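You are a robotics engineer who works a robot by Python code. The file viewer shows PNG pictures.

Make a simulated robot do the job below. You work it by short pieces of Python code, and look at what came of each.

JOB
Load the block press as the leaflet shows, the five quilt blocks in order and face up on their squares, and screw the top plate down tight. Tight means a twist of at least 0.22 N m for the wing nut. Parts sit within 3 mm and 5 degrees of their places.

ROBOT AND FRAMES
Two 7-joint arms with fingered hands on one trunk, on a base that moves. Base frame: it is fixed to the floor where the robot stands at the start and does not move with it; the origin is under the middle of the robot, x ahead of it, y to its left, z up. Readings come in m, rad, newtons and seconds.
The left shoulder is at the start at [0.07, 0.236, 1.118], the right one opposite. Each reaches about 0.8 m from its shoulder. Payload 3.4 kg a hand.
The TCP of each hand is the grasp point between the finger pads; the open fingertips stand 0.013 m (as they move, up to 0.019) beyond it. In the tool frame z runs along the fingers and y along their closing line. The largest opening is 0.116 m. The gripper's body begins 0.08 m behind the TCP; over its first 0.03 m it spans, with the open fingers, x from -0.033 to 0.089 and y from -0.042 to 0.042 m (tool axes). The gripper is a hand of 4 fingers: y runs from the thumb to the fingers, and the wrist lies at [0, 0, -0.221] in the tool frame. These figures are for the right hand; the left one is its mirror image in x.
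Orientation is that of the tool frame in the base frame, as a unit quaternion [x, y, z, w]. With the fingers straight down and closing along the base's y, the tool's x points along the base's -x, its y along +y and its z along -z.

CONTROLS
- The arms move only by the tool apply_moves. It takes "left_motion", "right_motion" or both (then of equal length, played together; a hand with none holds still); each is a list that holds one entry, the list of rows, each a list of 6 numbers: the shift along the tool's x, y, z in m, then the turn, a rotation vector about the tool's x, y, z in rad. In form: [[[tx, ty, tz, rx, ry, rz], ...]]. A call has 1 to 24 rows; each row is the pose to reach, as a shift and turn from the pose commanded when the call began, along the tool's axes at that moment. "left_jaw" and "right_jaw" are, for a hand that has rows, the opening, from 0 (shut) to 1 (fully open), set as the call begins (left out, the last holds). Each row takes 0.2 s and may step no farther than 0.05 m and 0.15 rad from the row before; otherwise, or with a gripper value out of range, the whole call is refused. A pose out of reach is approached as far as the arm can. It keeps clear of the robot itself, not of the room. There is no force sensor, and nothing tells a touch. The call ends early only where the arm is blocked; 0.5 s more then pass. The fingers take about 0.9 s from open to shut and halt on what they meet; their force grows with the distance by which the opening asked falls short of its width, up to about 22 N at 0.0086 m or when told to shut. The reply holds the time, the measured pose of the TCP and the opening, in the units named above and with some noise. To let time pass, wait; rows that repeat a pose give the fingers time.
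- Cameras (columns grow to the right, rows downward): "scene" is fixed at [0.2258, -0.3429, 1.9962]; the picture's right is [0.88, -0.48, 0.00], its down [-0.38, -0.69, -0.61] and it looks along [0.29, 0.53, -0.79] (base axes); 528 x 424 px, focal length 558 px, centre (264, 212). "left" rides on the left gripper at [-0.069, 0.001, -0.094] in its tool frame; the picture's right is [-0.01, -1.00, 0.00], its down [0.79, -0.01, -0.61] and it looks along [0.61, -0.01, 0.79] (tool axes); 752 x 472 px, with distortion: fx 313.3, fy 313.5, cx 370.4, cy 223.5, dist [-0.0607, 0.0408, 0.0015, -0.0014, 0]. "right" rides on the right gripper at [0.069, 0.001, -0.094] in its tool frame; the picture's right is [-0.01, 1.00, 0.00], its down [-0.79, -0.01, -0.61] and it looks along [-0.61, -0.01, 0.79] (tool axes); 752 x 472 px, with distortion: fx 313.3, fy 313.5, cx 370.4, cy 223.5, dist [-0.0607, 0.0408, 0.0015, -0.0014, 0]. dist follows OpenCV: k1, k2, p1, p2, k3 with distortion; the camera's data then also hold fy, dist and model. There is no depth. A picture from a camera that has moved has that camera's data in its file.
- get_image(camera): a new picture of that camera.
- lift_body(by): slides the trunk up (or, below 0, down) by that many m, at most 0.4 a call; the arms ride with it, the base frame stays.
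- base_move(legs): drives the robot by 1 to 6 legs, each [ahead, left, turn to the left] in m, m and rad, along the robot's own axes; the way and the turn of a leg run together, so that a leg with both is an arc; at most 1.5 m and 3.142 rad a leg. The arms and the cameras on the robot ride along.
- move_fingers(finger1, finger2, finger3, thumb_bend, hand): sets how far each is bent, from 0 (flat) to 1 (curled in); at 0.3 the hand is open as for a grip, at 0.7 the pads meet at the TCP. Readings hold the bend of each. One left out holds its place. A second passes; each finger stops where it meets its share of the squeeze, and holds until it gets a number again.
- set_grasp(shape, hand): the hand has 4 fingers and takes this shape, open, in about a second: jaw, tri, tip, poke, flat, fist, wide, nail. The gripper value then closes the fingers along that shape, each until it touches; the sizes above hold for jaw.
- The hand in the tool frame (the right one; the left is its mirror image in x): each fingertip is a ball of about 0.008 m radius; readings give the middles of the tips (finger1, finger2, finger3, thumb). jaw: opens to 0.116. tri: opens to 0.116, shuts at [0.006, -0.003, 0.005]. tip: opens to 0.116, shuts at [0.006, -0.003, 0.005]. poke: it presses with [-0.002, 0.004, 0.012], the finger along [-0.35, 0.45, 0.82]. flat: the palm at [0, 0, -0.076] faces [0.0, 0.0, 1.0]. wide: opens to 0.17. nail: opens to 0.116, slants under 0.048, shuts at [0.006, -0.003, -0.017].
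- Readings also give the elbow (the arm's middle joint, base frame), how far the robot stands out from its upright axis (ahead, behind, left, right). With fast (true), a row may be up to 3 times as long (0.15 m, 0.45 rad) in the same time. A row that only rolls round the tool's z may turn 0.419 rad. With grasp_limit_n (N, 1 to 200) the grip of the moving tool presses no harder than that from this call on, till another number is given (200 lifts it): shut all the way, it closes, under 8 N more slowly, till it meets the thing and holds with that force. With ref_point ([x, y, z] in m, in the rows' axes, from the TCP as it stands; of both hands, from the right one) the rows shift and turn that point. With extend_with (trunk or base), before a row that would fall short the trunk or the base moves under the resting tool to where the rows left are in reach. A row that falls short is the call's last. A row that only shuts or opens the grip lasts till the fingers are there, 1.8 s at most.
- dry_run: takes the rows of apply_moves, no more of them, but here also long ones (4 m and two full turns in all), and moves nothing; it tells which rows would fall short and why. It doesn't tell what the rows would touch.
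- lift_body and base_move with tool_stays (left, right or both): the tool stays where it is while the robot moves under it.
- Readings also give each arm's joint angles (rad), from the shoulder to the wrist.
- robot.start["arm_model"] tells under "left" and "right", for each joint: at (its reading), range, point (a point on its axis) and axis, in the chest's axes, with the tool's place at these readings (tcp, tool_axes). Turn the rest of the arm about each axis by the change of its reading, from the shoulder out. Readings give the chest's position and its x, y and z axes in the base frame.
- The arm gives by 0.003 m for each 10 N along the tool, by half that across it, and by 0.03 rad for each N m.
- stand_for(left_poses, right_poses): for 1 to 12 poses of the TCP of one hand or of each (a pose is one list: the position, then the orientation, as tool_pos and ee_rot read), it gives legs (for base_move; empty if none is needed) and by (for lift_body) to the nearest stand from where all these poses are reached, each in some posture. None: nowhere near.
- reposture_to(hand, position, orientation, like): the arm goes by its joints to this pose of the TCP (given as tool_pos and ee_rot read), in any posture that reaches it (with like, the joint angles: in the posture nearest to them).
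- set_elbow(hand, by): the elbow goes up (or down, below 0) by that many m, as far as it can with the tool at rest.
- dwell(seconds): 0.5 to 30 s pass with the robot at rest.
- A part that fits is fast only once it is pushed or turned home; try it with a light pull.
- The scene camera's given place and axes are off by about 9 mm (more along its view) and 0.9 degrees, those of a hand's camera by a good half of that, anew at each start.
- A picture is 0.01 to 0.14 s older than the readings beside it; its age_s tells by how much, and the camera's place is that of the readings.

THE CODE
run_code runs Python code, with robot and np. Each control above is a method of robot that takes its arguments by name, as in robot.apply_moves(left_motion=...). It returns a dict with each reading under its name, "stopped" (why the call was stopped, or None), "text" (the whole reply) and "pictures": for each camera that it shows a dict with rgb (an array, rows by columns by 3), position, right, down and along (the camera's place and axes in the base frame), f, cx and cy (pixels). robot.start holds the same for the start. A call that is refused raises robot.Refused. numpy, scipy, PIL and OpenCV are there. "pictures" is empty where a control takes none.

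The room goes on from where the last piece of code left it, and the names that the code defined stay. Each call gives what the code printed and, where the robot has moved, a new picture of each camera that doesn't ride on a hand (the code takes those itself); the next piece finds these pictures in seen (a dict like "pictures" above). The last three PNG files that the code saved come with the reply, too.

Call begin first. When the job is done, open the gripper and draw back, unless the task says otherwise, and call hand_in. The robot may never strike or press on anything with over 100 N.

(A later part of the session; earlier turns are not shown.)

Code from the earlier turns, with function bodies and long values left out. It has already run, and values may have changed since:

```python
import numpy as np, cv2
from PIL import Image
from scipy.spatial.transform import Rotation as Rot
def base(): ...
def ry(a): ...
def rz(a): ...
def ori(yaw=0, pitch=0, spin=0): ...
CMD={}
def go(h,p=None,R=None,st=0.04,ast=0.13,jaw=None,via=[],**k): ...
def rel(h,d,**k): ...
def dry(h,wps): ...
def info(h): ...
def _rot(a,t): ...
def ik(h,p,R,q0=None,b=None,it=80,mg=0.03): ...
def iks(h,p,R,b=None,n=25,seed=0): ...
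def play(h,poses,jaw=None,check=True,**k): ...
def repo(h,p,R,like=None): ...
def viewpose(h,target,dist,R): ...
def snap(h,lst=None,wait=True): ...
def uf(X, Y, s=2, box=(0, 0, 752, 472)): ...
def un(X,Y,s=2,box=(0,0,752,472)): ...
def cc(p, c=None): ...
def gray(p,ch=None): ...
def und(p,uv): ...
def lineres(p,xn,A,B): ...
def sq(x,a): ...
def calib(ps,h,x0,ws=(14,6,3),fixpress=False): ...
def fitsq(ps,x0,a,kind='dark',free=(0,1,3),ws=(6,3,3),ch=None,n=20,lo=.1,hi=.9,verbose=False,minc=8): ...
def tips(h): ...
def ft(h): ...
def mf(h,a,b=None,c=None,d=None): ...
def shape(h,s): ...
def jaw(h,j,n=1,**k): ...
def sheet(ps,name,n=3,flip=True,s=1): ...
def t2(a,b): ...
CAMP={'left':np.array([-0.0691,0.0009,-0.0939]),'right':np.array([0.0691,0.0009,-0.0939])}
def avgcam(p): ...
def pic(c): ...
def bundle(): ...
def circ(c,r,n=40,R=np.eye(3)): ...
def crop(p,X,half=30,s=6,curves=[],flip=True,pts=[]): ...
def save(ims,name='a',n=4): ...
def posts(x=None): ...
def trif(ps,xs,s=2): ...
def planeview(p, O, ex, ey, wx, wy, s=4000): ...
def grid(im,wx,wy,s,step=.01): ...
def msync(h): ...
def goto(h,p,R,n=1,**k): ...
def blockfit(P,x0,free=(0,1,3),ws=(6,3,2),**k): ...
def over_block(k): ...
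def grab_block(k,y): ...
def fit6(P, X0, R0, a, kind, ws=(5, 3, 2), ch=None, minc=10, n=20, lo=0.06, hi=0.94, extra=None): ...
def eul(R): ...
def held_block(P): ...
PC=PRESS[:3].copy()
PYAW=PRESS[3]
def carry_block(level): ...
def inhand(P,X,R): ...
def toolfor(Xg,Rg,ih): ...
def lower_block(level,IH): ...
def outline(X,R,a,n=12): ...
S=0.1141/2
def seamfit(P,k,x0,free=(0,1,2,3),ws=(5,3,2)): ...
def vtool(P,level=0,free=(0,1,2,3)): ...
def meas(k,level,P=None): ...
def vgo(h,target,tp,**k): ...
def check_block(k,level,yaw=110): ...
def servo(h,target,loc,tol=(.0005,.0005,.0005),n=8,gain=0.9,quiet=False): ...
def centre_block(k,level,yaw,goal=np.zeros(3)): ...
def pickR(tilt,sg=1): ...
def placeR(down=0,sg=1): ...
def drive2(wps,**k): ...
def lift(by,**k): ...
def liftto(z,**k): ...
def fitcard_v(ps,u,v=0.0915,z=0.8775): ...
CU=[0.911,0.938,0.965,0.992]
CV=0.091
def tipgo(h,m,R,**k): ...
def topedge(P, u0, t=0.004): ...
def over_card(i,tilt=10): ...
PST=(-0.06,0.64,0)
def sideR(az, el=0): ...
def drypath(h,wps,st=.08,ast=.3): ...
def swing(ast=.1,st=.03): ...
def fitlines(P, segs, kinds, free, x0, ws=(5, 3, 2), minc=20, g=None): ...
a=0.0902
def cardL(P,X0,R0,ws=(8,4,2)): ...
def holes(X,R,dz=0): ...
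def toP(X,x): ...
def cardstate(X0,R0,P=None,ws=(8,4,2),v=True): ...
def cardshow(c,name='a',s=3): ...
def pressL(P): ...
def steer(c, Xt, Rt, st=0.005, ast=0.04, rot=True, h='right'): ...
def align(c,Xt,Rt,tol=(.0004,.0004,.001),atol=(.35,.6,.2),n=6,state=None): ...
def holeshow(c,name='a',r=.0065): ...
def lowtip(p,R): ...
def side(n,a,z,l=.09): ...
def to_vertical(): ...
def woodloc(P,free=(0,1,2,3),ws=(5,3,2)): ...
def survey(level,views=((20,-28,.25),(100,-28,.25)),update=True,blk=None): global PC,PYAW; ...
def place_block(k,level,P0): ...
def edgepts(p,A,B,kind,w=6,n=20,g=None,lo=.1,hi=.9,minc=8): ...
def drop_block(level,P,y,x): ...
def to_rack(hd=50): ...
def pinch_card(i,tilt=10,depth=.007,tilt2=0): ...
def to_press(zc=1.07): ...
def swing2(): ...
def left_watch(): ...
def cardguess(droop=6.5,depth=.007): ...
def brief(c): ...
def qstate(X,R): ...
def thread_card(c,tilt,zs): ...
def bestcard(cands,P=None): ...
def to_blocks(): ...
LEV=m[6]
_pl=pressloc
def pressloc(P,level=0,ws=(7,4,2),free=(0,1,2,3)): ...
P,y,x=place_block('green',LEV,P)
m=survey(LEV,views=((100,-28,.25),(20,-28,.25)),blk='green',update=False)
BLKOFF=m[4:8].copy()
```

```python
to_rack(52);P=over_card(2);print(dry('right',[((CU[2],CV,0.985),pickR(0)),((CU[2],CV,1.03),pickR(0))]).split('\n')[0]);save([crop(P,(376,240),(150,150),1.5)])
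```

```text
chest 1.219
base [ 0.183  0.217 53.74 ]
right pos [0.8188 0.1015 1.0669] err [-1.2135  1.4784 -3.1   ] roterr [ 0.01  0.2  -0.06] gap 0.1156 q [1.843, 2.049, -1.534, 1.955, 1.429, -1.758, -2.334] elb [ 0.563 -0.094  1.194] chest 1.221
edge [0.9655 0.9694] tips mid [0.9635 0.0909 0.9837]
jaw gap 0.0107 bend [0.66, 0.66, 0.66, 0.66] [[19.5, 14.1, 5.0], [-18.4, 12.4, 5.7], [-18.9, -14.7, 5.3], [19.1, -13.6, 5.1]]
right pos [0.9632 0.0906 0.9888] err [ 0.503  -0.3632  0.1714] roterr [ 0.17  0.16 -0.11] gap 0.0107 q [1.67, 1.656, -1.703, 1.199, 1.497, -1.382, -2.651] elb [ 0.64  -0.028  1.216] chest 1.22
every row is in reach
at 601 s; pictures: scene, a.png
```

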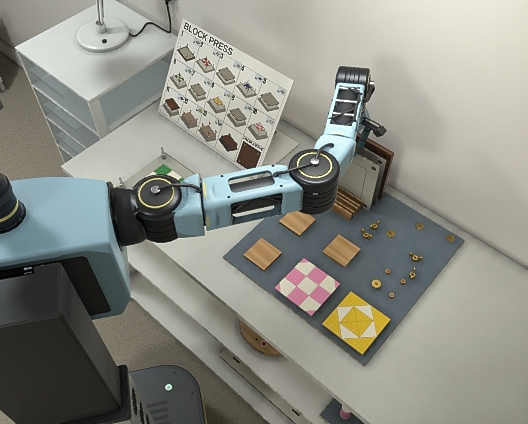

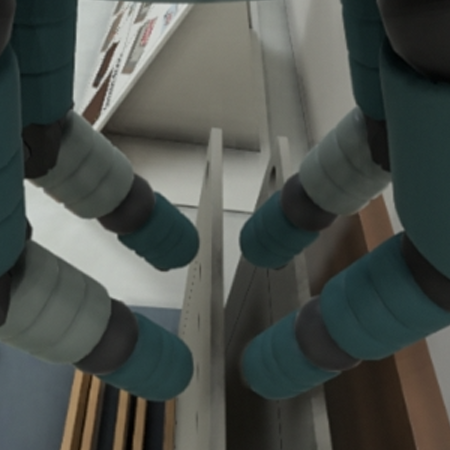

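```python
pinch_card(2);Image.open('a.png').save('b.png');to_press()
def swing2(st=.025,ast=.09):
    go('right',(0.42,0.40,1.06),sideR(0,90),st=.03,ast=.12)
    go('right',(0.555,0.42,0.93),placeR(0),via=[((0.52,0.42,1.02),sideR(0,45))],st=st,ast=ast);info('right')
REF={}
PSEG=[((-.085,a,0),(.085,a,0)),((-a,.086,0),(-a,.0,0))]
def setref(k,off):
    P=snap('left');y,e,n=seamfit(P,k,np.r_[PC+off[:3],PYAW+off[3]],ws=(6,4,2,2));yaw=y[3]-off[3];x=np.r_[y[:3]-rz(yaw)@off[:3],yaw]
    x2,e2,n2=fitlines(P,PSEG,['edge']*2,(0,1,3),x,ws=(2,2));print('ref by block',((x[:3]-PC)*1000).round(2),round(x[3],2),e,n,'by edges',((x2[:3]-x[:3])*1000).round(2),round(x2[3]-x[3],2),e2,n2)
    REF.update(P=P,x=x,x2=x2)
def frozen(P):
    q=dict(P)
    for k in('position','right','down','along'): q[k]=REF['P'][k]
    return q
def pressL(P):
    x2,e,n=fitlines(P,PSEG,['edge']*2,(0,1,3),REF['x2'],ws=(2.5,2));return REF['x']+(x2-REF['x2']),e,n
_cs=cardstate
def cardstate(X0,R0,P=None,ws=(8,4,2),v=True): return _cs(X0,R0,frozen(P or snap('left')),ws,v)
swing2();left_watch();setref('green',BLKOFF)
go('right',(0.558,0.473,0.90),placeR(0),st=.02)
c=cardstate(*cardguess(5.5),ws=(12,8,4,2));cardshow(c,s=2.6)
```

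```text
tips mid [0.9631 0.0904 0.9604]
jaw gap 0.0019 bend [0.71, 0.71, 0.71, 0.69] [[19.1, 6.3, 4.3], [-19.2, 6.7, 4.2], [-18.8, -6.6, 4.5], [19.3, -7.3, 4.1]]
jaw gap 0.002 bend [0.71, 0.71, 0.71, 0.69] [[19.1, 6.3, 4.3], [-19.2, 6.7, 4.2], [-18.8, -6.6, 4.5], [19.3, -7.3, 4.1]]
right pos [0.9145 0.0919 1.0423] err [-0.5282  0.8728  1.6   ] roterr [-0.13  0.19  0.04] gap 0.002 q [1.752, 1.677, -1.569, 1.257, 1.494, -1.742, -2.632] elb [ 0.636 -0.027  1.215] chest 1.216
base [-0.064  0.641 -0.29 ]
right pos [0.2699 0.3199 1.0921] err [0. 0. 0.] roterr [0. 0. 0.] gap 0.0011 q [1.606, 1.524, -1.262, 2.295, 1.803, -1.824, -0.707] elb [0.045 0.131 1.232] chest 1.221
right pos [0.553  0.4176 0.9294] err [-2.0391 -2.4419 -0.6   ] roterr [ 0.2   0.14 -0.11] gap 0.0014 q [0.869, 0.831, -1.606, 1.649, -0.874, -1.052, 2.143] elb [0.157 0.219 1.09 ] chest 1.219
left pos [0.5659 0.6089 0.97  ] err [0.1387 0.5308 0.3981] roterr [0.11 0.17 0.1 ] gap 0.1693 q [1.412, 0.019, -1.44, 0.925, 1.15, -1.304, -1.962] elb [0.278 0.849 1.184] chest 1.224
ref by block [ 0.37 -0.61 -0.47] -0.59 0.09 112 by edges [0.15 0.17 0.  ] -0.01 0.05 [33, 17]
press [ 0.3 -0.8 -0.5] -0.59 0.06 | card [-3.5 -7.6 92.4] [-1.35  6.33 -0.59] 0.05 [24, 24, 24, 24] 
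   holes(mid) bl,fl,fr,br [[-3.6, -8.4, 80.3], [-2.7, -6.9, 96.9], [-3.9, -6.8, 100.4], [-4.8, -8.4, 83.8]]
at 637 s; pictures: scene, b.png, a.png
```

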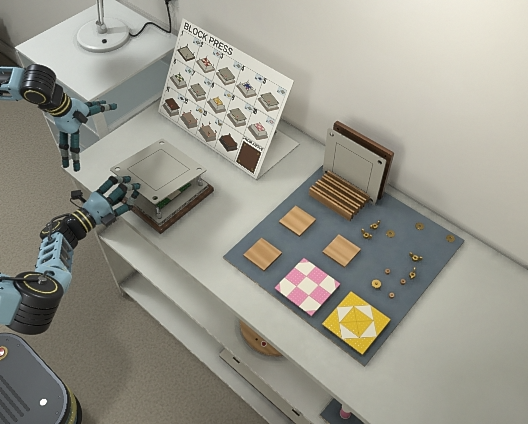

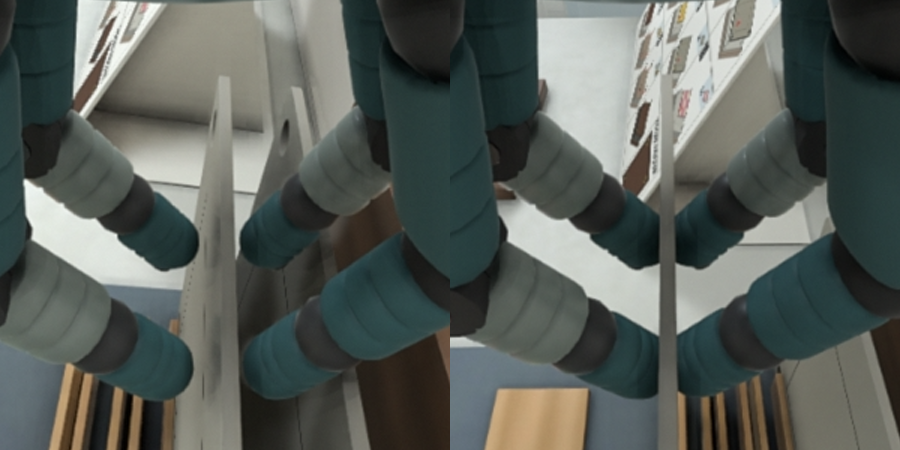

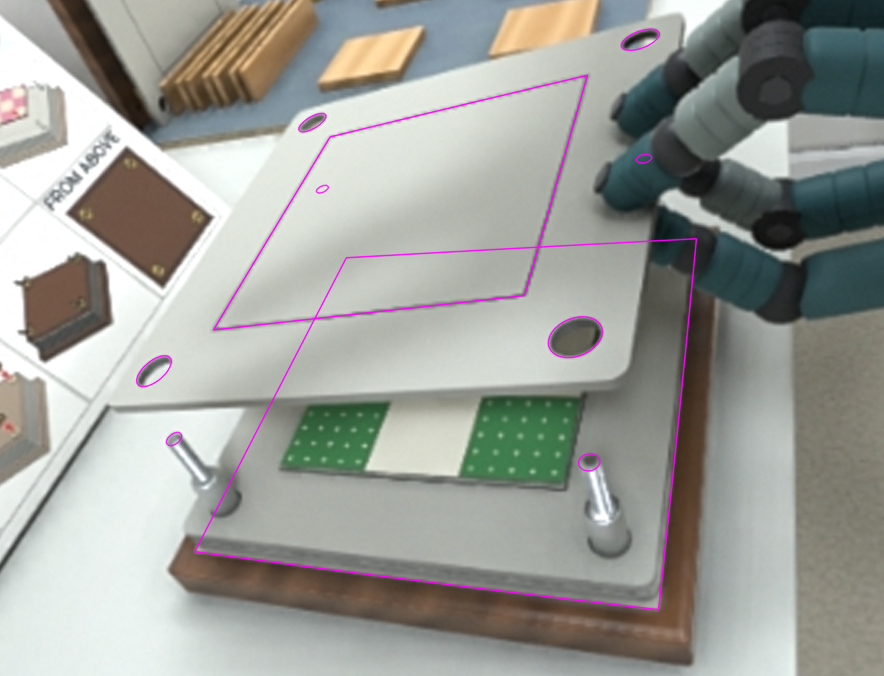

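```python
def align(c,Xt,Rt,tol=(.0004,.0004,.001),atol=(.4,.7,.25),n=6,state=None):
    state=state or cardstate
    for i in range(n):
        e=np.array(Xt)-c['Xr'];ea=np.abs(eul(c['Rr'])-eul(Rt))
        if np.all(np.abs(e)<tol) and np.all(ea<atol): break
        g=1 if i==0 or np.abs(e).max()>.002 else .65
        Rg=Rot.from_rotvec(g*Rot.from_matrix(Rt@c['Rr'].T).as_rotvec()).as_matrix()@c['Rr']
        X,R=steer(c,c['Xr']+g*e,Rg,rot=bool(np.any(ea>atol)));c=state(X,R)
    return c
c=thread_card(c,5.8,(0.038,0.034,0.0315));holeshow(c);ft('right');PRt=pic('right');save([crop(PRt,(430,240),(150,150),2)],'b')
```

```text
press [ 0.3 -0.9 -0.5] card [ 0.8  2.7 74.4] [-0.06  5.72  0.04] holes z [64.8 79.8 79.9 65. ]
   press [ 0.3 -0.9 -0.5] card [ 0.5  0.6 73.1] [-0.02  5.67  0.05] holes z [63.7 78.5 78.6 63.8]
   press [ 0.1 -1.  -0.5] card [ 1.  -2.2 45.3] [-0.08  5.68  0.03] holes z [35.8 50.6 50.8 36. ]
   press [ 0.2 -0.9 -0.5] card [-0.1 -0.1 44.5] [0.06 5.8  0.16] holes z [35.  50.2 50.  34.8]
   press [ 0.1 -1.  -0.5] card [-0.3  0.3 38. ] [0.23 4.85 0.05] holes z [30.  42.7 42.1 29.4]
   press [ 0.1 -0.9 -0.5] card [-0.5  0.3 36.2] [ 0.28  3.87 -0.01] holes z [29.5 39.6 38.9 28.8]
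catch?
jaw gap 0.0015 bend [0.71, 0.71, 0.71, 0.73] [[19.5, 5.5, 3.9], [-19.2, 6.7, 4.2], [-18.7, -6.6, 3.9], [19.6, -7.1, 3.4]]
at 646 s; pictures: scene, a.png, b.png
```

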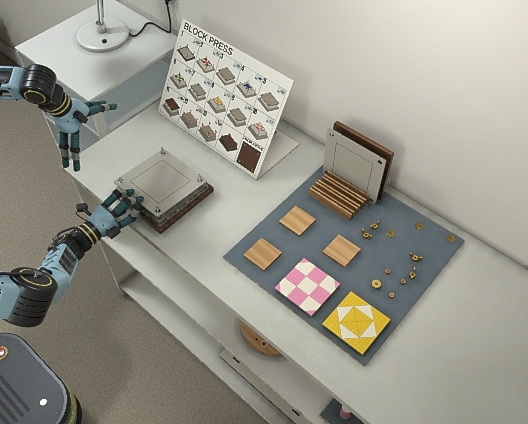

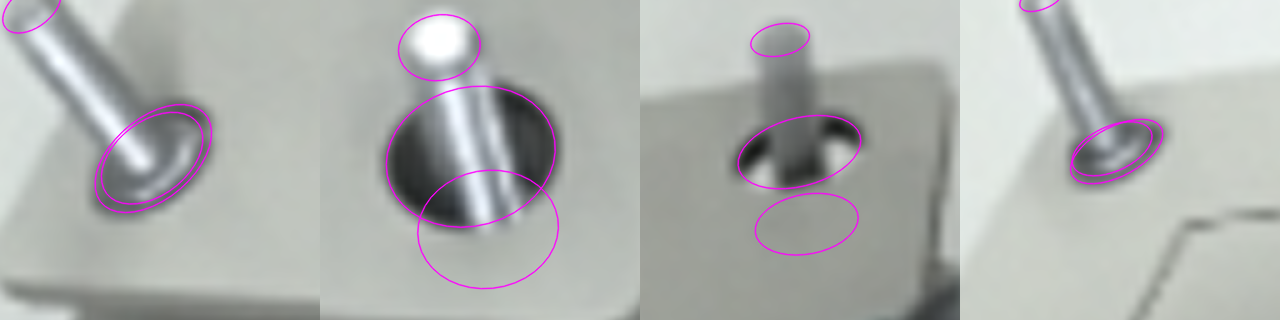

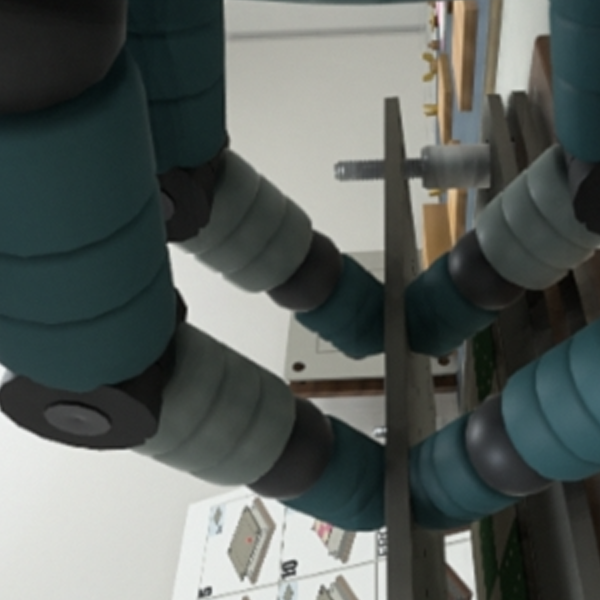

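```python
rel('right',(0.0006,-.0002,-.002),check=False);c=qstate(c['X'],c['R']);ft('right')
rel('right',(0,0,-.002),check=False);c=qstate(c['X'],c['R']);ft('right');info('right')
PRt=pic('right');save([crop(PRt,(430,240),(150,150),2)],'b')
```

```text
press [ 0.2 -1.  -0.5] card [-0.3  0.9 33.1] [0.38 5.3  0.04] holes z [24.7 38.5 37.6 23.7]
jaw gap 0.0016 bend [0.71, 0.71, 0.71, 0.73] [[19.5, 5.5, 3.9], [-19.2, 6.7, 4.2], [-18.7, -6.6, 3.9], [19.6, -7.1, 3.4]]
   press [ 0.4 -0.9 -0.5] card [-0.1 -0.4 29.4] [ 0.22  5.9  -0.01] holes z [20.  35.4 34.8 19.4]
jaw gap 0.0016 bend [0.71, 0.71, 0.71, 0.73] [[19.5, 5.5, 3.9], [-19.2, 6.7, 4.2], [-18.7, -6.6, 3.9], [18.8, -7.0, 3.2]]
right pos [0.5601 0.4757 0.8363] err [-0.6205 -2.5005  0.6073] roterr [ 0.09  0.07 -0.15] gap 0.0016 q [0.757, 0.464, -1.651, 1.169, -1.023, -1.089, 2.351] elb [0.18  0.304 1.032] chest 1.22
at 648 s; pictures: scene, b.png
```

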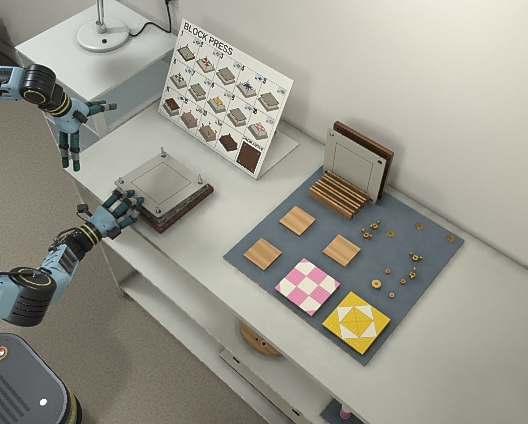

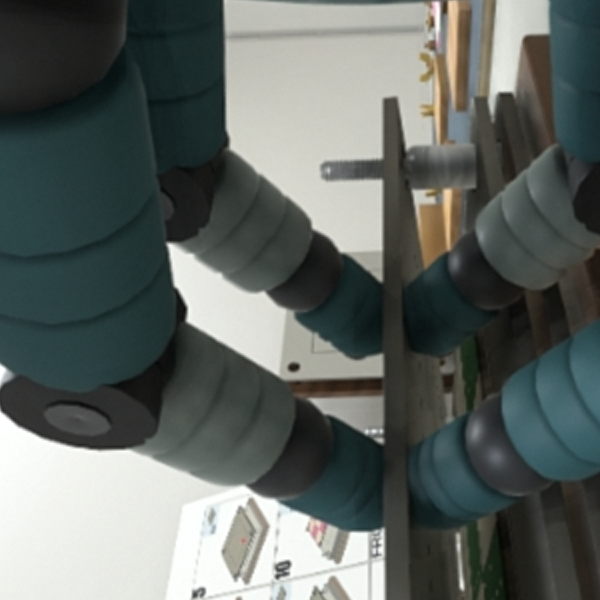

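```python
jaw('right',0.055);c=cardstate(c['X']-[0,0,.001],c['R'],ws=(8,5,3,2),v=False);brief(c);ft('right')
rel('right',(-.004,0,-.0015),st=.002,check=False);c=cardstate(c['X']-[0,0,.001],c['R'],ws=(8,5,3,2),v=False);brief(c);ft('right')
rel('right',(-.004,0,-.002),st=.002,check=False);c=bestcard([(c['X'],c['R']),(PC+[0,0,.0205],rz(PYAW))])
rel('right',(-.022,0,0),st=.005);c=bestcard([(c['X'],c['R']),(PC+[0,0,.0205],rz(PYAW))]);cardshow(c,s=2.2)
```

```text
press [ 0.6 -0.9 -0.5] card [ 0.3 -0.6 29. ] [ 0.01  7.07 -0.04] holes z [17.8 36.2 36.2 17.8]
jaw gap 0.0072 bend [0.7, 0.69, 0.7, 0.68] [[18.9, 8.8, 4.3], [-18.5, 9.6, 3.8], [-19.0, -7.7, 3.1], [18.4, -8.9, 2.8]]
   press [ 0.5 -0.8 -0.5] card [-0.3 -0.5 29.5] [0.09 4.85 0.02] holes z [21.3 34.  33.8 21.1]
jaw gap 0.0055 bend [0.7, 0.7, 0.69, 0.68] [[19.1, 8.2, 4.5], [-19.6, 9.6, 4.3], [-19.4, -9.7, 4.5], [19.1, -10.8, 4.1]]
   press [ 0.3 -1.  -0.5] card [-0.3 -0.2 26.7] [0.05 4.97 0.02] holes z [18.2 31.2 31.1 18.1]
   press [ 0.6 -0.8 -0.5] card [-0.5  0.2 21. ] [0.07 0.12 0.05] holes z [18.9 19.2 19.  18.7]
at 655 s; pictures: scene, a.png
```

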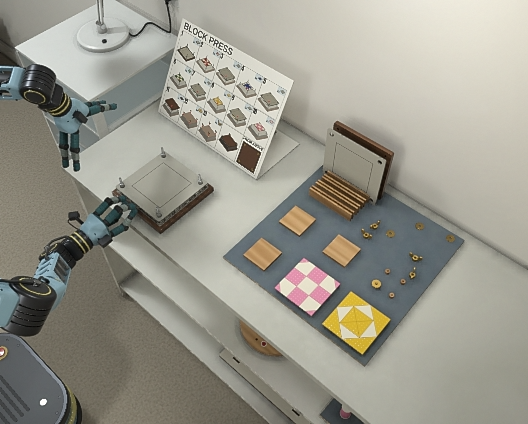

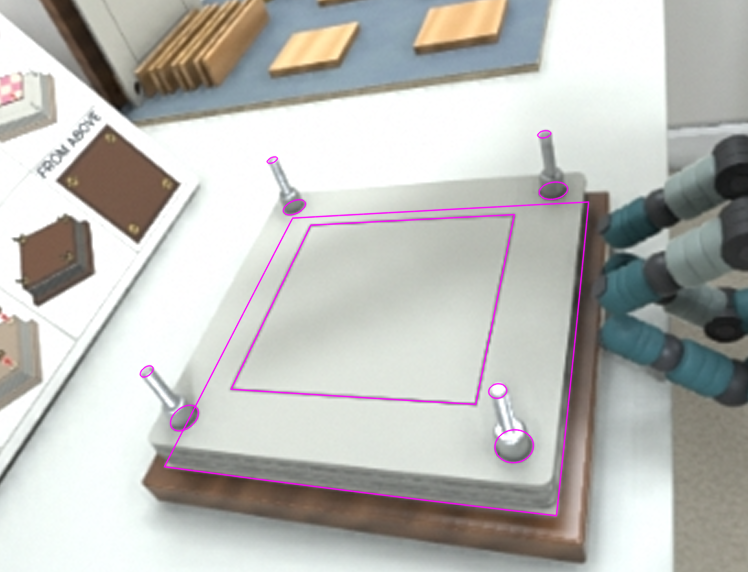

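```python
def survey(level,views=((15,-27,.26),(95,-25,.25)),update=True,blk=None,name='a'):
    global PC,PYAW
    out=[];ims=[]
    for yaw,pit,d in views:
        R=ori(yaw,pit);p=PC+[0,0,level+d]-R@CAMP['right']-rz(yaw)@[.012,0,0];go('right',p,R,via=[((p[0],p[1],max(p[2],CMD['right'][0][2])),None)] if np.linalg.norm(p[:2]-CMD['right'][0][:2])>.15 else []);P=snap('right')
        x,e,n=woodloc(P,ws=(3,2,1.5))
        if blk is None: y,e2,n2=fitsq([P],np.r_[x[:2],x[2]+level,x[3]],.1151,free=(0,1,2,3),ws=(5,3,2))
        else: y,e2,n2=seamfit(P,blk,np.r_[x[:2],x[2]+level+.003,x[3]],free=(0,1,2,3))
        print('press',x,e,n,'| top',(toP(y[:3],x)*1000).round(2),round(y[3]-x[3],2),e2,n2);out.append(np.r_[x,toP(y[:3],x),y[3]-x[3]])
        ims.append(crop(P,x[:3],160,1.6,[outline(y[:3],rz(y[3]),.1151)],pts=sq(x,.2)))
    m=np.mean(out,0);save(ims,name)
    if update: PC=np.r_[m[:2],0.8002];PYAW=m[3]
    return m
to_blocks();m=survey(0.0206,name='b');CARDOFF=np.r_[m[4:6],0];LEV=m[6];CARD3=m[4:8].copy()
go('right',(0.67,0.10,0.96),ori(10));P,y=over_block('yellow');P=grab_block('yellow',y);X,R=held_block(P)
save([crop(P,(376,236),(376,236),.8,[outline(X,R,.114)])])
```

```text
right pos [0.3599 0.3552 1.1184] err [-0.0996 -4.7702 -1.6   ] roterr [-0.25 -0.07 -0.08] gap 0.0057 q [1.569, 1.124, -1.19, 1.941, 1.709, -1.925, -0.735] elb [0.148 0.167 1.233] chest 1.224
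base [ 0.233  0.405 -0.004]
chest 1.1275
press [ 0.6465  0.4725  0.8004 -0.5429] 0.09 [37, 36, 37, 37] | top [-0.17 -0.21 20.17] 0.05 0.06 80
press [ 0.6455  0.4731  0.8004 -0.5695] 0.05 [37, 36, 36, 37] | top [ 0.18 -0.33 20.05] 0.01 0.07 80
block seen [ 0.6719 -0.163   0.7995  0.1192  0.1141] 0.15 80 tool [ 0.6707 -0.1637  0.8253] d [1.1736 0.7018]
at grip: block-tool [-0.2043  0.3685 -3.2567] 0.11 80 tool z 0.8030779110123166
wide gap 0.1113 bend [0.33, 0.33, 0.32, 0.31] [[19.6, 61.8, 5.0], [-19.0, 62.0, 4.7], [-19.0, -64.8, 5.4], [19.0, -63.2, 4.7]]
wide gap 0.1113 bend [0.33, 0.33, 0.32, 0.31] [[19.6, 61.8, 5.0], [-19.0, 62.0, 4.7], [-19.0, -64.8, 5.4], [19.0, -63.2, 4.7]]
held: d [-0.2038 -0.6705 -4.5664] eul [ 0.1   0.17 -0.1 ] 0.1 [18, 20, 18, 20]
at 695 s; pictures: scene, b.png, a.png
```

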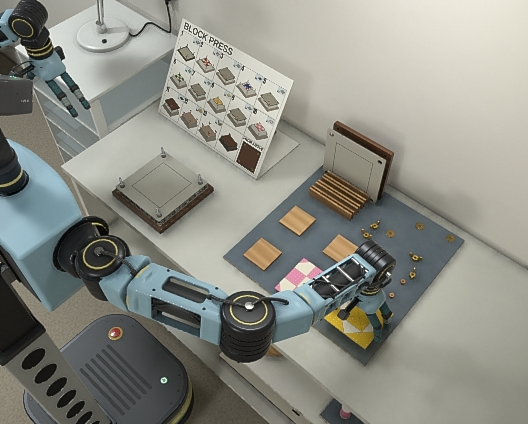

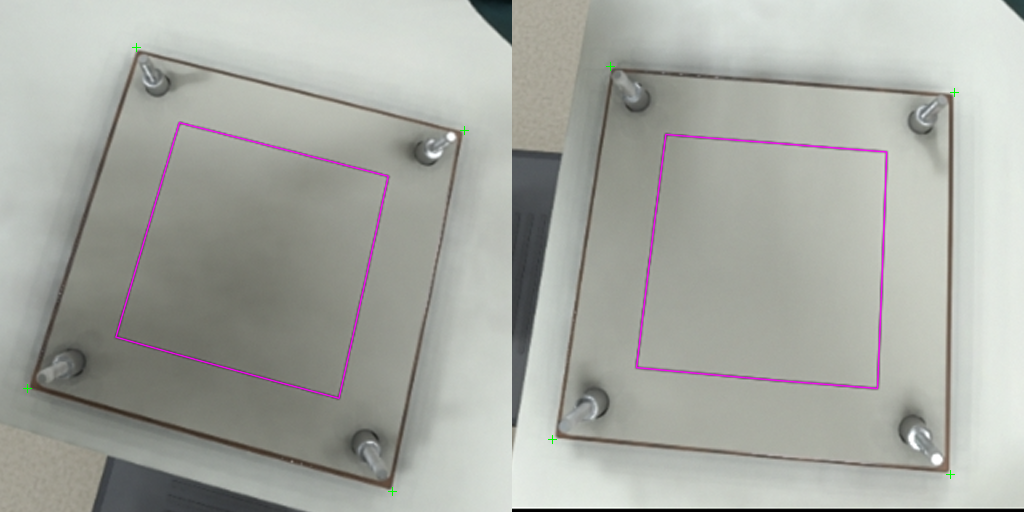

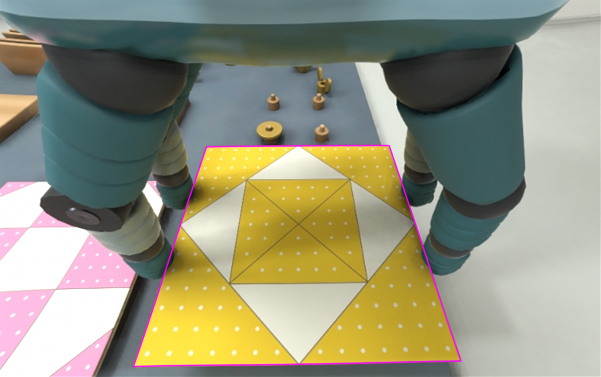

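```python
LEV=0.0206;P,y,x=place_block('yellow',LEV,P)
```

```text
held: d [-0.2038 -0.6705 -4.5664] eul [ 0.1   0.17 -0.1 ] 0.1 [18, 20, 18, 20]
card seen [ 0.6459  0.4726  0.8203 -0.4998] 0.09 [0, 0, 21, 0, 28, 14, 0, 12] | block [ 0.6467  0.4707  0.8398 -0.6875] 0.28 136 block-card [ 0.7958 -1.8995 19.4643] -0.18772034123074677 block-abs [ 0.6591 -2.1195 39.5991]
right pos [0.6468 0.4716 0.8458] err [ 0.6054 -1.6999  0.4342] roterr [-0.17  0.35 -0.07] gap 0.1118 q [1.543, 0.058, -1.742, 1.491, 1.559, -1.407, -0.129] elb [0.576 0.179 1.122] chest 1.134
at 705 s; pictures: scene, a.png
```

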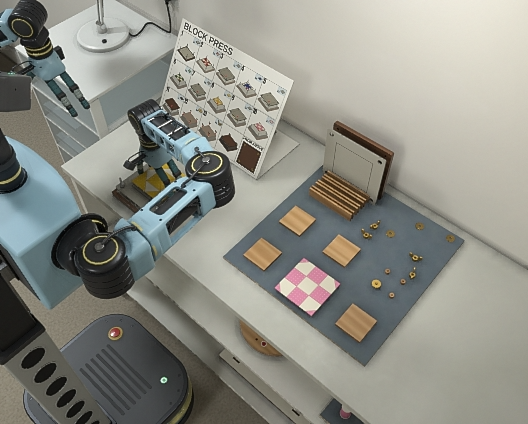

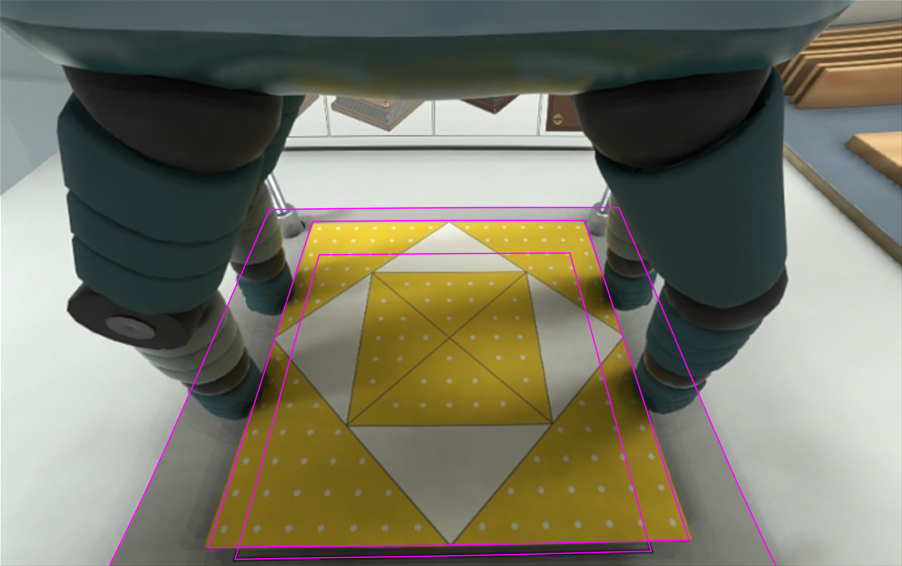

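```python
drop_block(LEV,P,y,x);m=survey(LEV,views=((15,-27,.29),(95,-22,.28)),blk='yellow',update=False);BLKOFF=m[4:8].copy()
```

```text
move [-0.7986  2.0356] -11.446741563130413
press [ 0.6453  0.4731  0.7998 -0.5128] 0.09 [37, 36, 37, 35] | top [-2.43 -0.95 22.37] -0.07 0.21 136
press [ 0.6451  0.4738  0.7994 -0.5286] 0.07 [37, 37, 37, 36] | top [-2.3  -1.03 22.22] -0.08 0.18 136
at 716 s; pictures: scene, a.png
```

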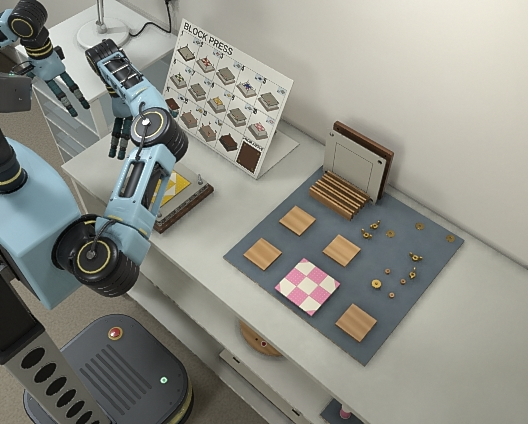

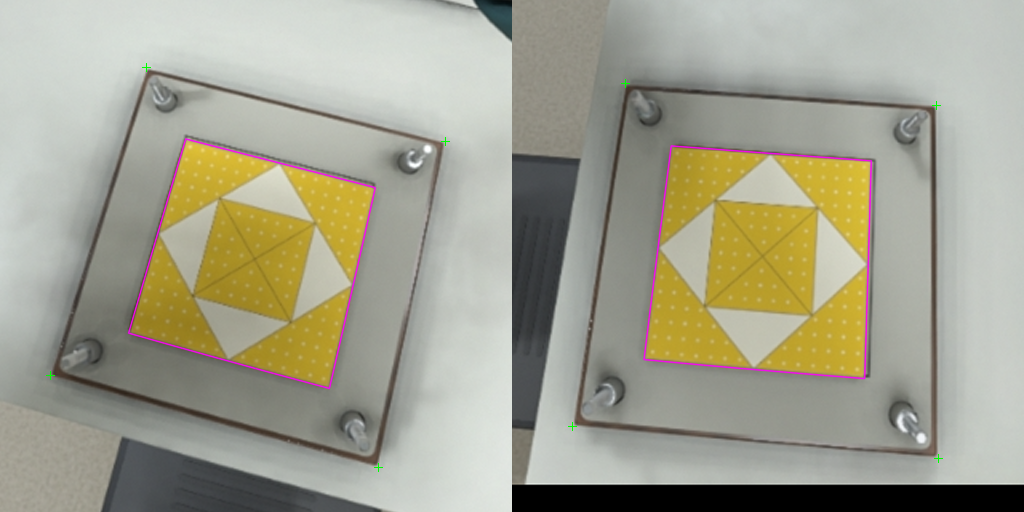

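```python
centre_block('yellow',LEV,90);centre_block('yellow',LEV,0);jaw('right',1);m=survey(LEV,views=((15,-27,.29),(95,-22,.28)),blk='yellow',update=False);BLKOFF=m[4:8].copy()
```

```text
servo 3 [-0.05 -0.2  -0.05]
tool-press [ 0.05  0.2  13.45] 0.07 [21, 0, 0, 21, 12, 28, 16, 0] block [-2.38 -0.3 ] -0.1 0.54 136 tipz 0.0018
tool-press [ 0.12 -0.08 13.52] 0.12 [0, 0, 12, 21, 11, 28, 13, 0] block [0.94 0.46] 0.95 0.45 136 tipz 0.0041
wide gap 0.1133 bend [0.3, 0.3, 0.3, 0.31] [[19.2, 65.9, 4.1], [-19.0, 65.0, 4.5], [-18.9, -65.9, 4.2], [18.7, -65.9, 3.6]]
tool-press [ 0.11 -0.09 13.54] 0.12 [0, 0, 6, 21, 11, 28, 15, 0] block [0.47 0.47] 0.96 0.44 136 tipz 0.005
wide gap 0.1116 bend [0.31, 0.32, 0.32, 0.32] [[18.8, 63.9, 5.2], [-19.0, 63.7, 4.8], [-18.9, -64.1, 4.9], [19.0, -64.3, 5.1]]
servo 3 [-0.12 -0.3   0.05]
tool-press [ 0.12  0.3  13.35] 0.16 [0, 0, 21, 8, 28, 13, 0, 9] block [0.58 0.36] 1.04 0.4 136 tipz 0.002
tool-press [ 0.08  0.32 13.34] 0.18 [0, 0, 21, 8, 28, 17, 0, 11] block [0.58 0.37] 1.05 0.4 136 tipz 0.0048
wide gap 0.1158 bend [0.3, 0.3, 0.3, 0.28] [[19.1, 66.3, 4.5], [-18.8, 66.0, 4.9], [-18.8, -65.7, 4.6], [18.8, -65.1, 5.4]]
press [ 0.6461  0.4735  0.8005 -0.5647] 0.08 [37, 35, 31, 33] | top [ 0.41  0.08 22.5 ] 0.99 0.2 136
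press [ 0.645   0.4734  0.7991 -0.5569] 0.1 [37, 37, 37, 37] | top [ 0.55  0.07 22.1 ] 1.02 0.19 136
at 746 s; pictures: scene, a.png
```

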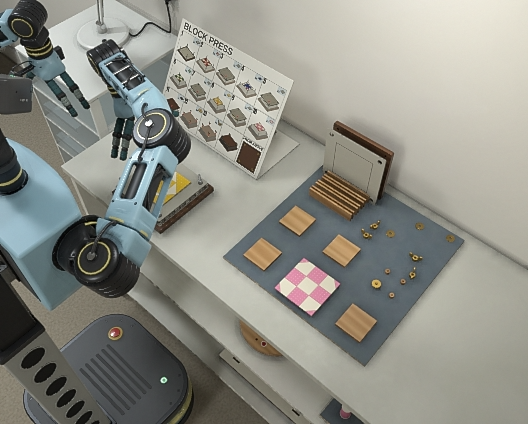

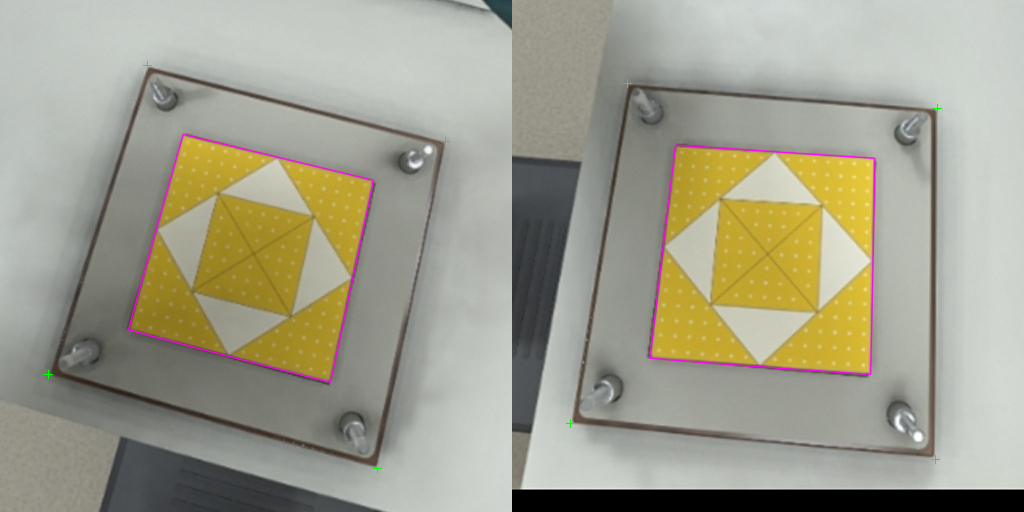

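```python
to_rack(62);P=over_card(3);print(dry('right',[((CU[3],CV,0.985),pickR(0)),((CU[3],CV,1.03),pickR(0))]).split('\n')[0]);save([crop(P,(376,240),(150,150),1.5)])
```

```text
chest 1.2155
base [ 0.184  0.223 61.704]
right pos [0.8211 0.0981 1.0726] err [ 1.0667 -1.9055  2.6   ] roterr [-0.2   0.06  0.18] gap 0.1157 q [1.644, 2.3, -1.367, 1.943, 1.504, -1.698, -2.447] elb [ 0.542 -0.077  1.21 ] chest 1.216
edge [0.9917 0.9958] tips mid [0.99   0.0907 0.9837]
jaw gap 0.0102 bend [0.67, 0.67, 0.67, 0.67] [[18.7, 12.3, 3.7], [-18.7, 13.2, 4.8], [-19.4, -13.1, 5.2], [19.0, -12.8, 4.8]]
right pos [0.9906 0.0906 0.9882] err [ 0.9279 -0.4482 -0.4286] roterr [ 0.15 -0.24  0.21] gap 0.0102 q [1.513, 1.773, -1.566, 1.018, 1.553, -1.363, -2.817] elb [0.653 0.019 1.219] chest 1.216
right hand would fall short: row 2 (row 2: joint 7 at its end (1 is at the shoulder); short by 0.033 m and 0.0 rad; another posture of the arm reaches the last pose; with extend_with the robot looks for a place from which the rows are in reach)
at 764 s; pictures: scene, a.png
```

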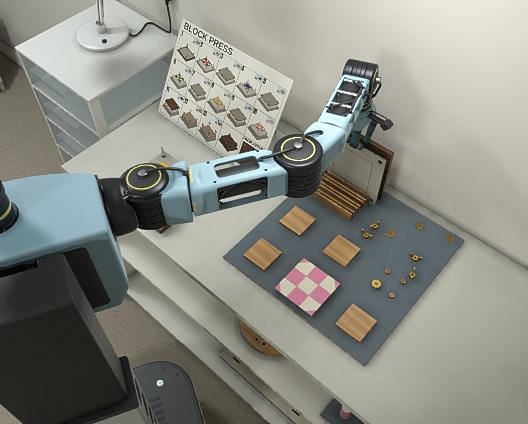

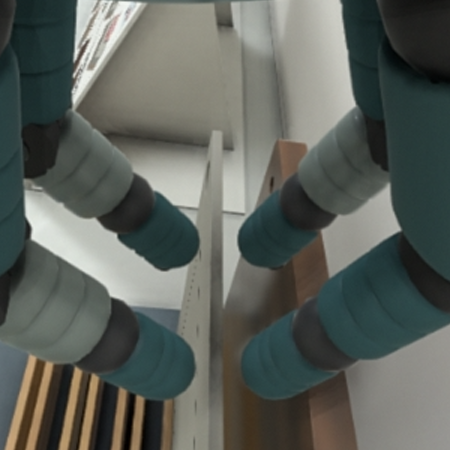

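```python
go('right',(0.86,0.10,1.05),pickR(10),via=[((0.98,0.091,1.02),None)])
drive2([(0.195,0.10,62)]);P=over_card(3);print(dry('right',[((CU[3],CV,0.985),pickR(0)),((CU[3],CV,1.03),pickR(0))]).split('\n')[0]);save([crop(P,(376,240),(150,150),1.5)])
```

```text
base [ 0.191  0.103 61.532]
edge [0.9926 0.9965] tips mid [0.9907 0.0919 0.9862]
jaw gap 0.0103 bend [0.66, 0.66, 0.67, 0.67] [[18.5, 13.1, 5.1], [-18.7, 13.2, 4.8], [-19.4, -13.1, 5.2], [19.0, -12.8, 4.8]]
right pos [0.9899 0.0913 0.9912] err [0.2532 0.3294 2.5714] roterr [ 0.01  0.03 -0.38] gap 0.0103 q [1.436, 1.611, -1.463, 1.157, 1.482, -1.407, -2.505] elb [ 0.687 -0.062  1.217] chest 1.215
every row is in reach
at 771 s; pictures: scene, a.png
```

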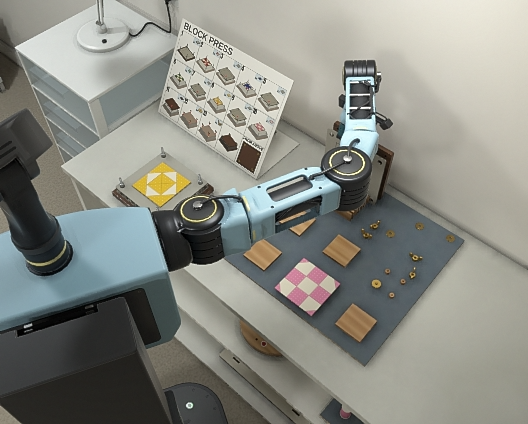

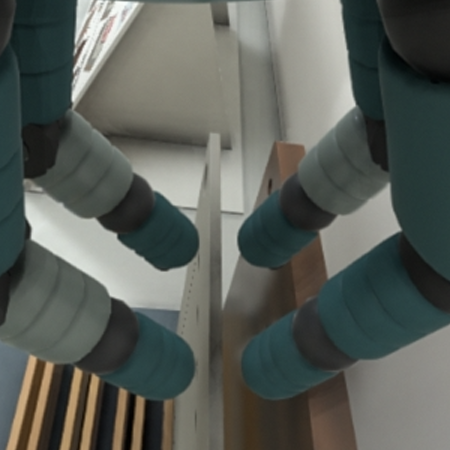

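```python
def to_press(zc=1.07,st=.03):
    b=base();p=np.r_[b[:2],1.09]+rz(b[2])@[.35,-.30,0]
    go('right',p,ori(b[2]),via=[((0.78,0.12,zc),pickR(0))],st=st)
    drive2([(-0.06,0.35,0),PST]);info('right')
_sf=seamfit
def seamfit(P,k,x0,**kw):
    global S
    S=0.1141/2*(0.9954 if k=='yellow' else 1);return _sf(P,k,x0,**kw)
BLKOFF[2]=0.0236
pinch_card(3);Image.open('a.png').save('b.png');to_press();swing2();left_watch();setref('yellow',BLKOFF)
go('right',(0.558,0.476,0.90),placeR(0),st=.02)
c=cardstate(*cardguess(5.5),ws=(12,8,4,2));cardshow(c,s=2.6)
```

```text
tips mid [0.9901 0.0905 0.961 ]
jaw gap 0.0021 bend [0.71, 0.71, 0.71, 0.72] [[19.1, 6.6, 4.0], [-19.4, 6.1, 4.2], [-18.9, -6.4, 3.0], [19.3, -6.1, 3.9]]
jaw gap 0.0019 bend [0.71, 0.71, 0.71, 0.72] [[18.9, 7.0, 4.3], [-19.4, 6.1, 4.2], [-19.5, -6.0, 3.8], [19.1, -6.0, 3.6]]
right pos [0.9419 0.0895 1.0409] err [-0.0699 -1.4591  0.2   ] roterr [ 0.26 -0.38  0.2 ] gap 0.0019 q [1.511, 1.644, -1.353, 1.222, 1.52, -1.71, -2.496] elb [ 0.68  -0.072  1.22 ] chest 1.215
base [-0.061  0.641  0.626]
right pos [0.2857 0.3495 1.0898] err [0. 0. 0.] roterr [0. 0. 0.] gap 0.0021 q [1.539, 1.426, -1.185, 2.279, 1.796, -1.84, -0.686] elb [0.078 0.14  1.228] chest 1.216
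right pos [0.5561 0.4228 0.9297] err [ 1.1406  2.7858 -0.3   ] roterr [-0.01  0.29  0.07] gap 0.0021 q [0.81, 0.859, -1.522, 1.672, -0.878, -1.031, 2.105] elb [0.158 0.221 1.081] chest 1.217
left pos [0.5684 0.6108 0.9737] err [2.6596 2.4866 4.0981] roterr [ 0.08 -0.16  0.21] gap 0.1693 q [1.44, -0.044, -1.454, 0.846, 1.182, -1.292, -1.995] elb [0.275 0.845 1.187] chest 1.219
ref by block [-0.72 -0.39 -0.74] -0.59 0.15 136 by edges [0.15 0.04 0.  ] 0.03 0.05 [34, 17]
press [-0.8 -0.6 -0.7] -0.62 0.06 | card [-1.   2.2 96.3] [-0.23  5.31  0.07] 0.05 [24, 24, 24, 24] 
   holes(mid) bl,fl,fr,br [[-1.6, 2.3, 87.1], [-0.9, 2.1, 101.0], [-0.7, 2.1, 101.6], [-1.4, 2.3, 87.7]]
at 807 s; pictures: scene, b.png, a.png
```

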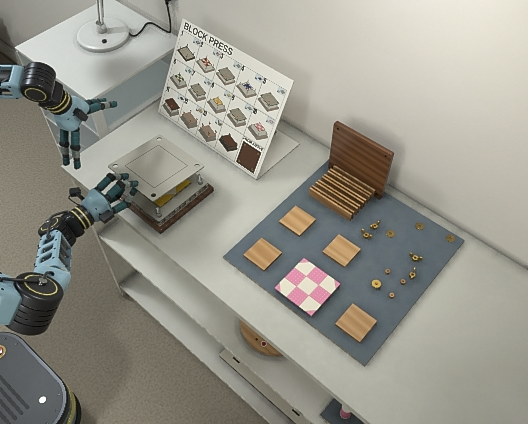

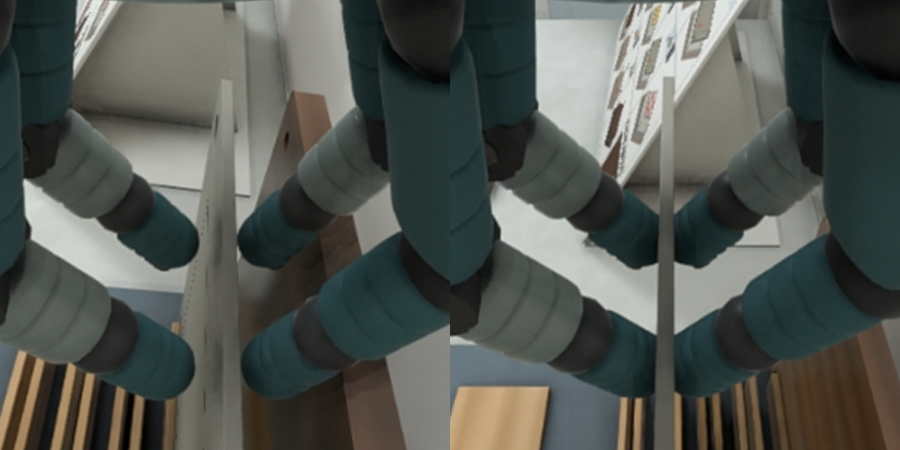

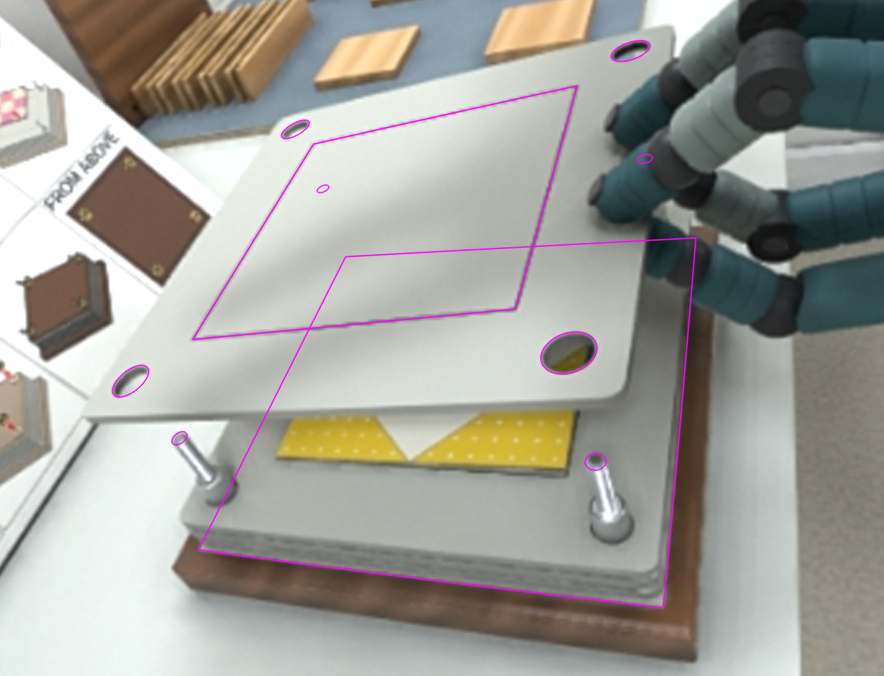

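```python
def thread_card(c,tilt,zs):
    c=align(c,(0.0002,0,0.073),ry(tilt),tol=(.001,.001,.002),state=qstate)
    X,R=steer(c,(0.0003,0,0.047),ry(tilt),rot=False);c=qstate(X,R)
    c=align(c,(0.0004,0,0.0445),ry(tilt),state=qstate)
    for zt in zs:
        X,R=steer(c,(0.0004,0,zt),ry(tilt),rot=False,st=.003);c=qstate(X,R)
        if eul(c['Rr'])[1]<tilt-1.5 or abs(eul(c['Rr'])[0])>1: print('catch?');break
    return c
c=thread_card(c,5.8,(0.040,0.037));holeshow(c);ft('right')
```

```text
press [-0.8 -0.6 -0.7] card [-0.5 -1.8 71.2] [-0.17  5.45  0.1 ] holes z [61.9 76.1 76.5 62.3]
   press [-0.8 -0.6 -0.7] card [ 0.6  1.1 72.7] [-0.15  5.46  0.13] holes z [63.4 77.6 78.  63.7]
   press [-0.8 -0.6 -0.7] card [-0.4 -0.3 73.4] [-0.19  5.44  0.1 ] holes z [64.1 78.3 78.8 64.6]
   press [-0.8 -0.6 -0.7] card [-0.6  1.1 47.3] [-0.17  5.52  0.13] holes z [37.9 52.3 52.7 38.3]
   press [-0.8 -0.6 -0.7] card [ 1.1 -0.3 45. ] [-0.2   5.52  0.11] holes z [35.5 49.9 50.5 36. ]
   press [-0.8 -0.6 -0.7] card [ 0.1 -0.1 44.8] [-0.19  5.54  0.1 ] holes z [35.4 49.8 50.3 35.8]
   press [-0.8 -0.6 -0.7] card [ 0.5 -0.9 39.2] [-0.18  5.39  0.18] holes z [29.9 44.  44.5 30.4]
   press [-0.7 -0.5 -0.7] card [-0.1  0.2 37.2] [-0.15  5.62  0.11] holes z [27.7 42.4 42.8 28.1]
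jaw gap 0.0021 bend [0.71, 0.71, 0.71, 0.72] [[19.0, 6.7, 3.6], [-18.7, 6.5, 2.6], [-19.5, -5.5, 3.1], [19.1, -6.0, 3.6]]
at 817 s; pictures: scene, a.png
```

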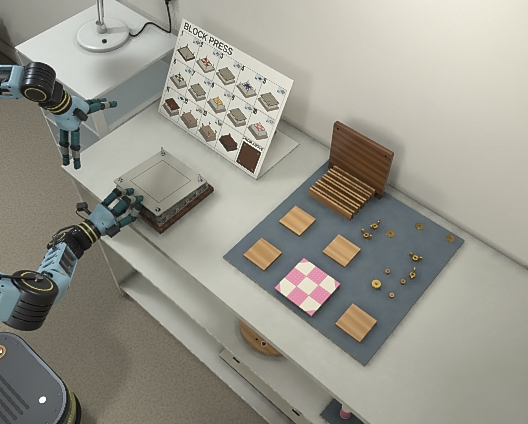

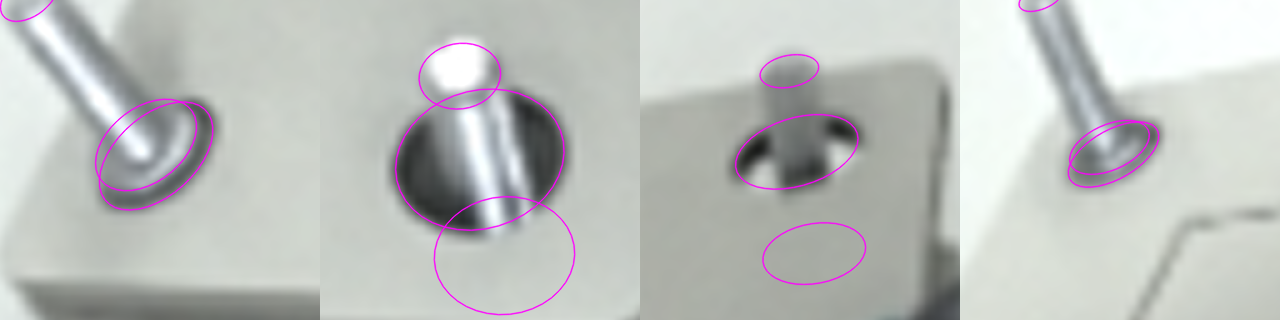

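```python
jaw('right',0.055);c=cardstate(c['X']-[0,0,.001],c['R'],ws=(8,5,3,2),v=False);brief(c)
rel('right',(-.004,0,-.002),st=.002,check=False);c=cardstate(c['X']-[0,0,.001],c['R'],ws=(8,5,3,2),v=False);brief(c)
rel('right',(-.004,0,-.003),st=.002,check=False);c=bestcard([(c['X'],c['R']),(PC+[0,0,.0275],rz(PYAW))])
rel('right',(-.022,0,-.002),st=.004);c=bestcard([(c['X'],c['R']),(PC+[0,0,.0275],rz(PYAW))]);cardshow(c,s=2.2)
```

```text
press [-0.5 -0.5 -0.7] card [ 0.1  0.2 36.1] [0.07 6.99 0.06] holes z [25.1 43.4 43.2 24.9]
   press [-0.6 -0.7 -0.7] card [-0.2  0.2 34.9] [0.04 6.   0.02] holes z [25.1 40.8 40.7 25. ]
   press [-0.7 -0.6 -0.7] card [-0.4  0.3 33.5] [-0.04  4.95  0.01] holes z [25.  37.9 38.  25.1]
   press [-0.6 -0.5 -0.7] card [-0.2  0.2 27.2] [ 0.01 -0.02 -0.31] holes z [25.2 25.2 25.1 25.2]
at 824 s; pictures: scene, a.png
```

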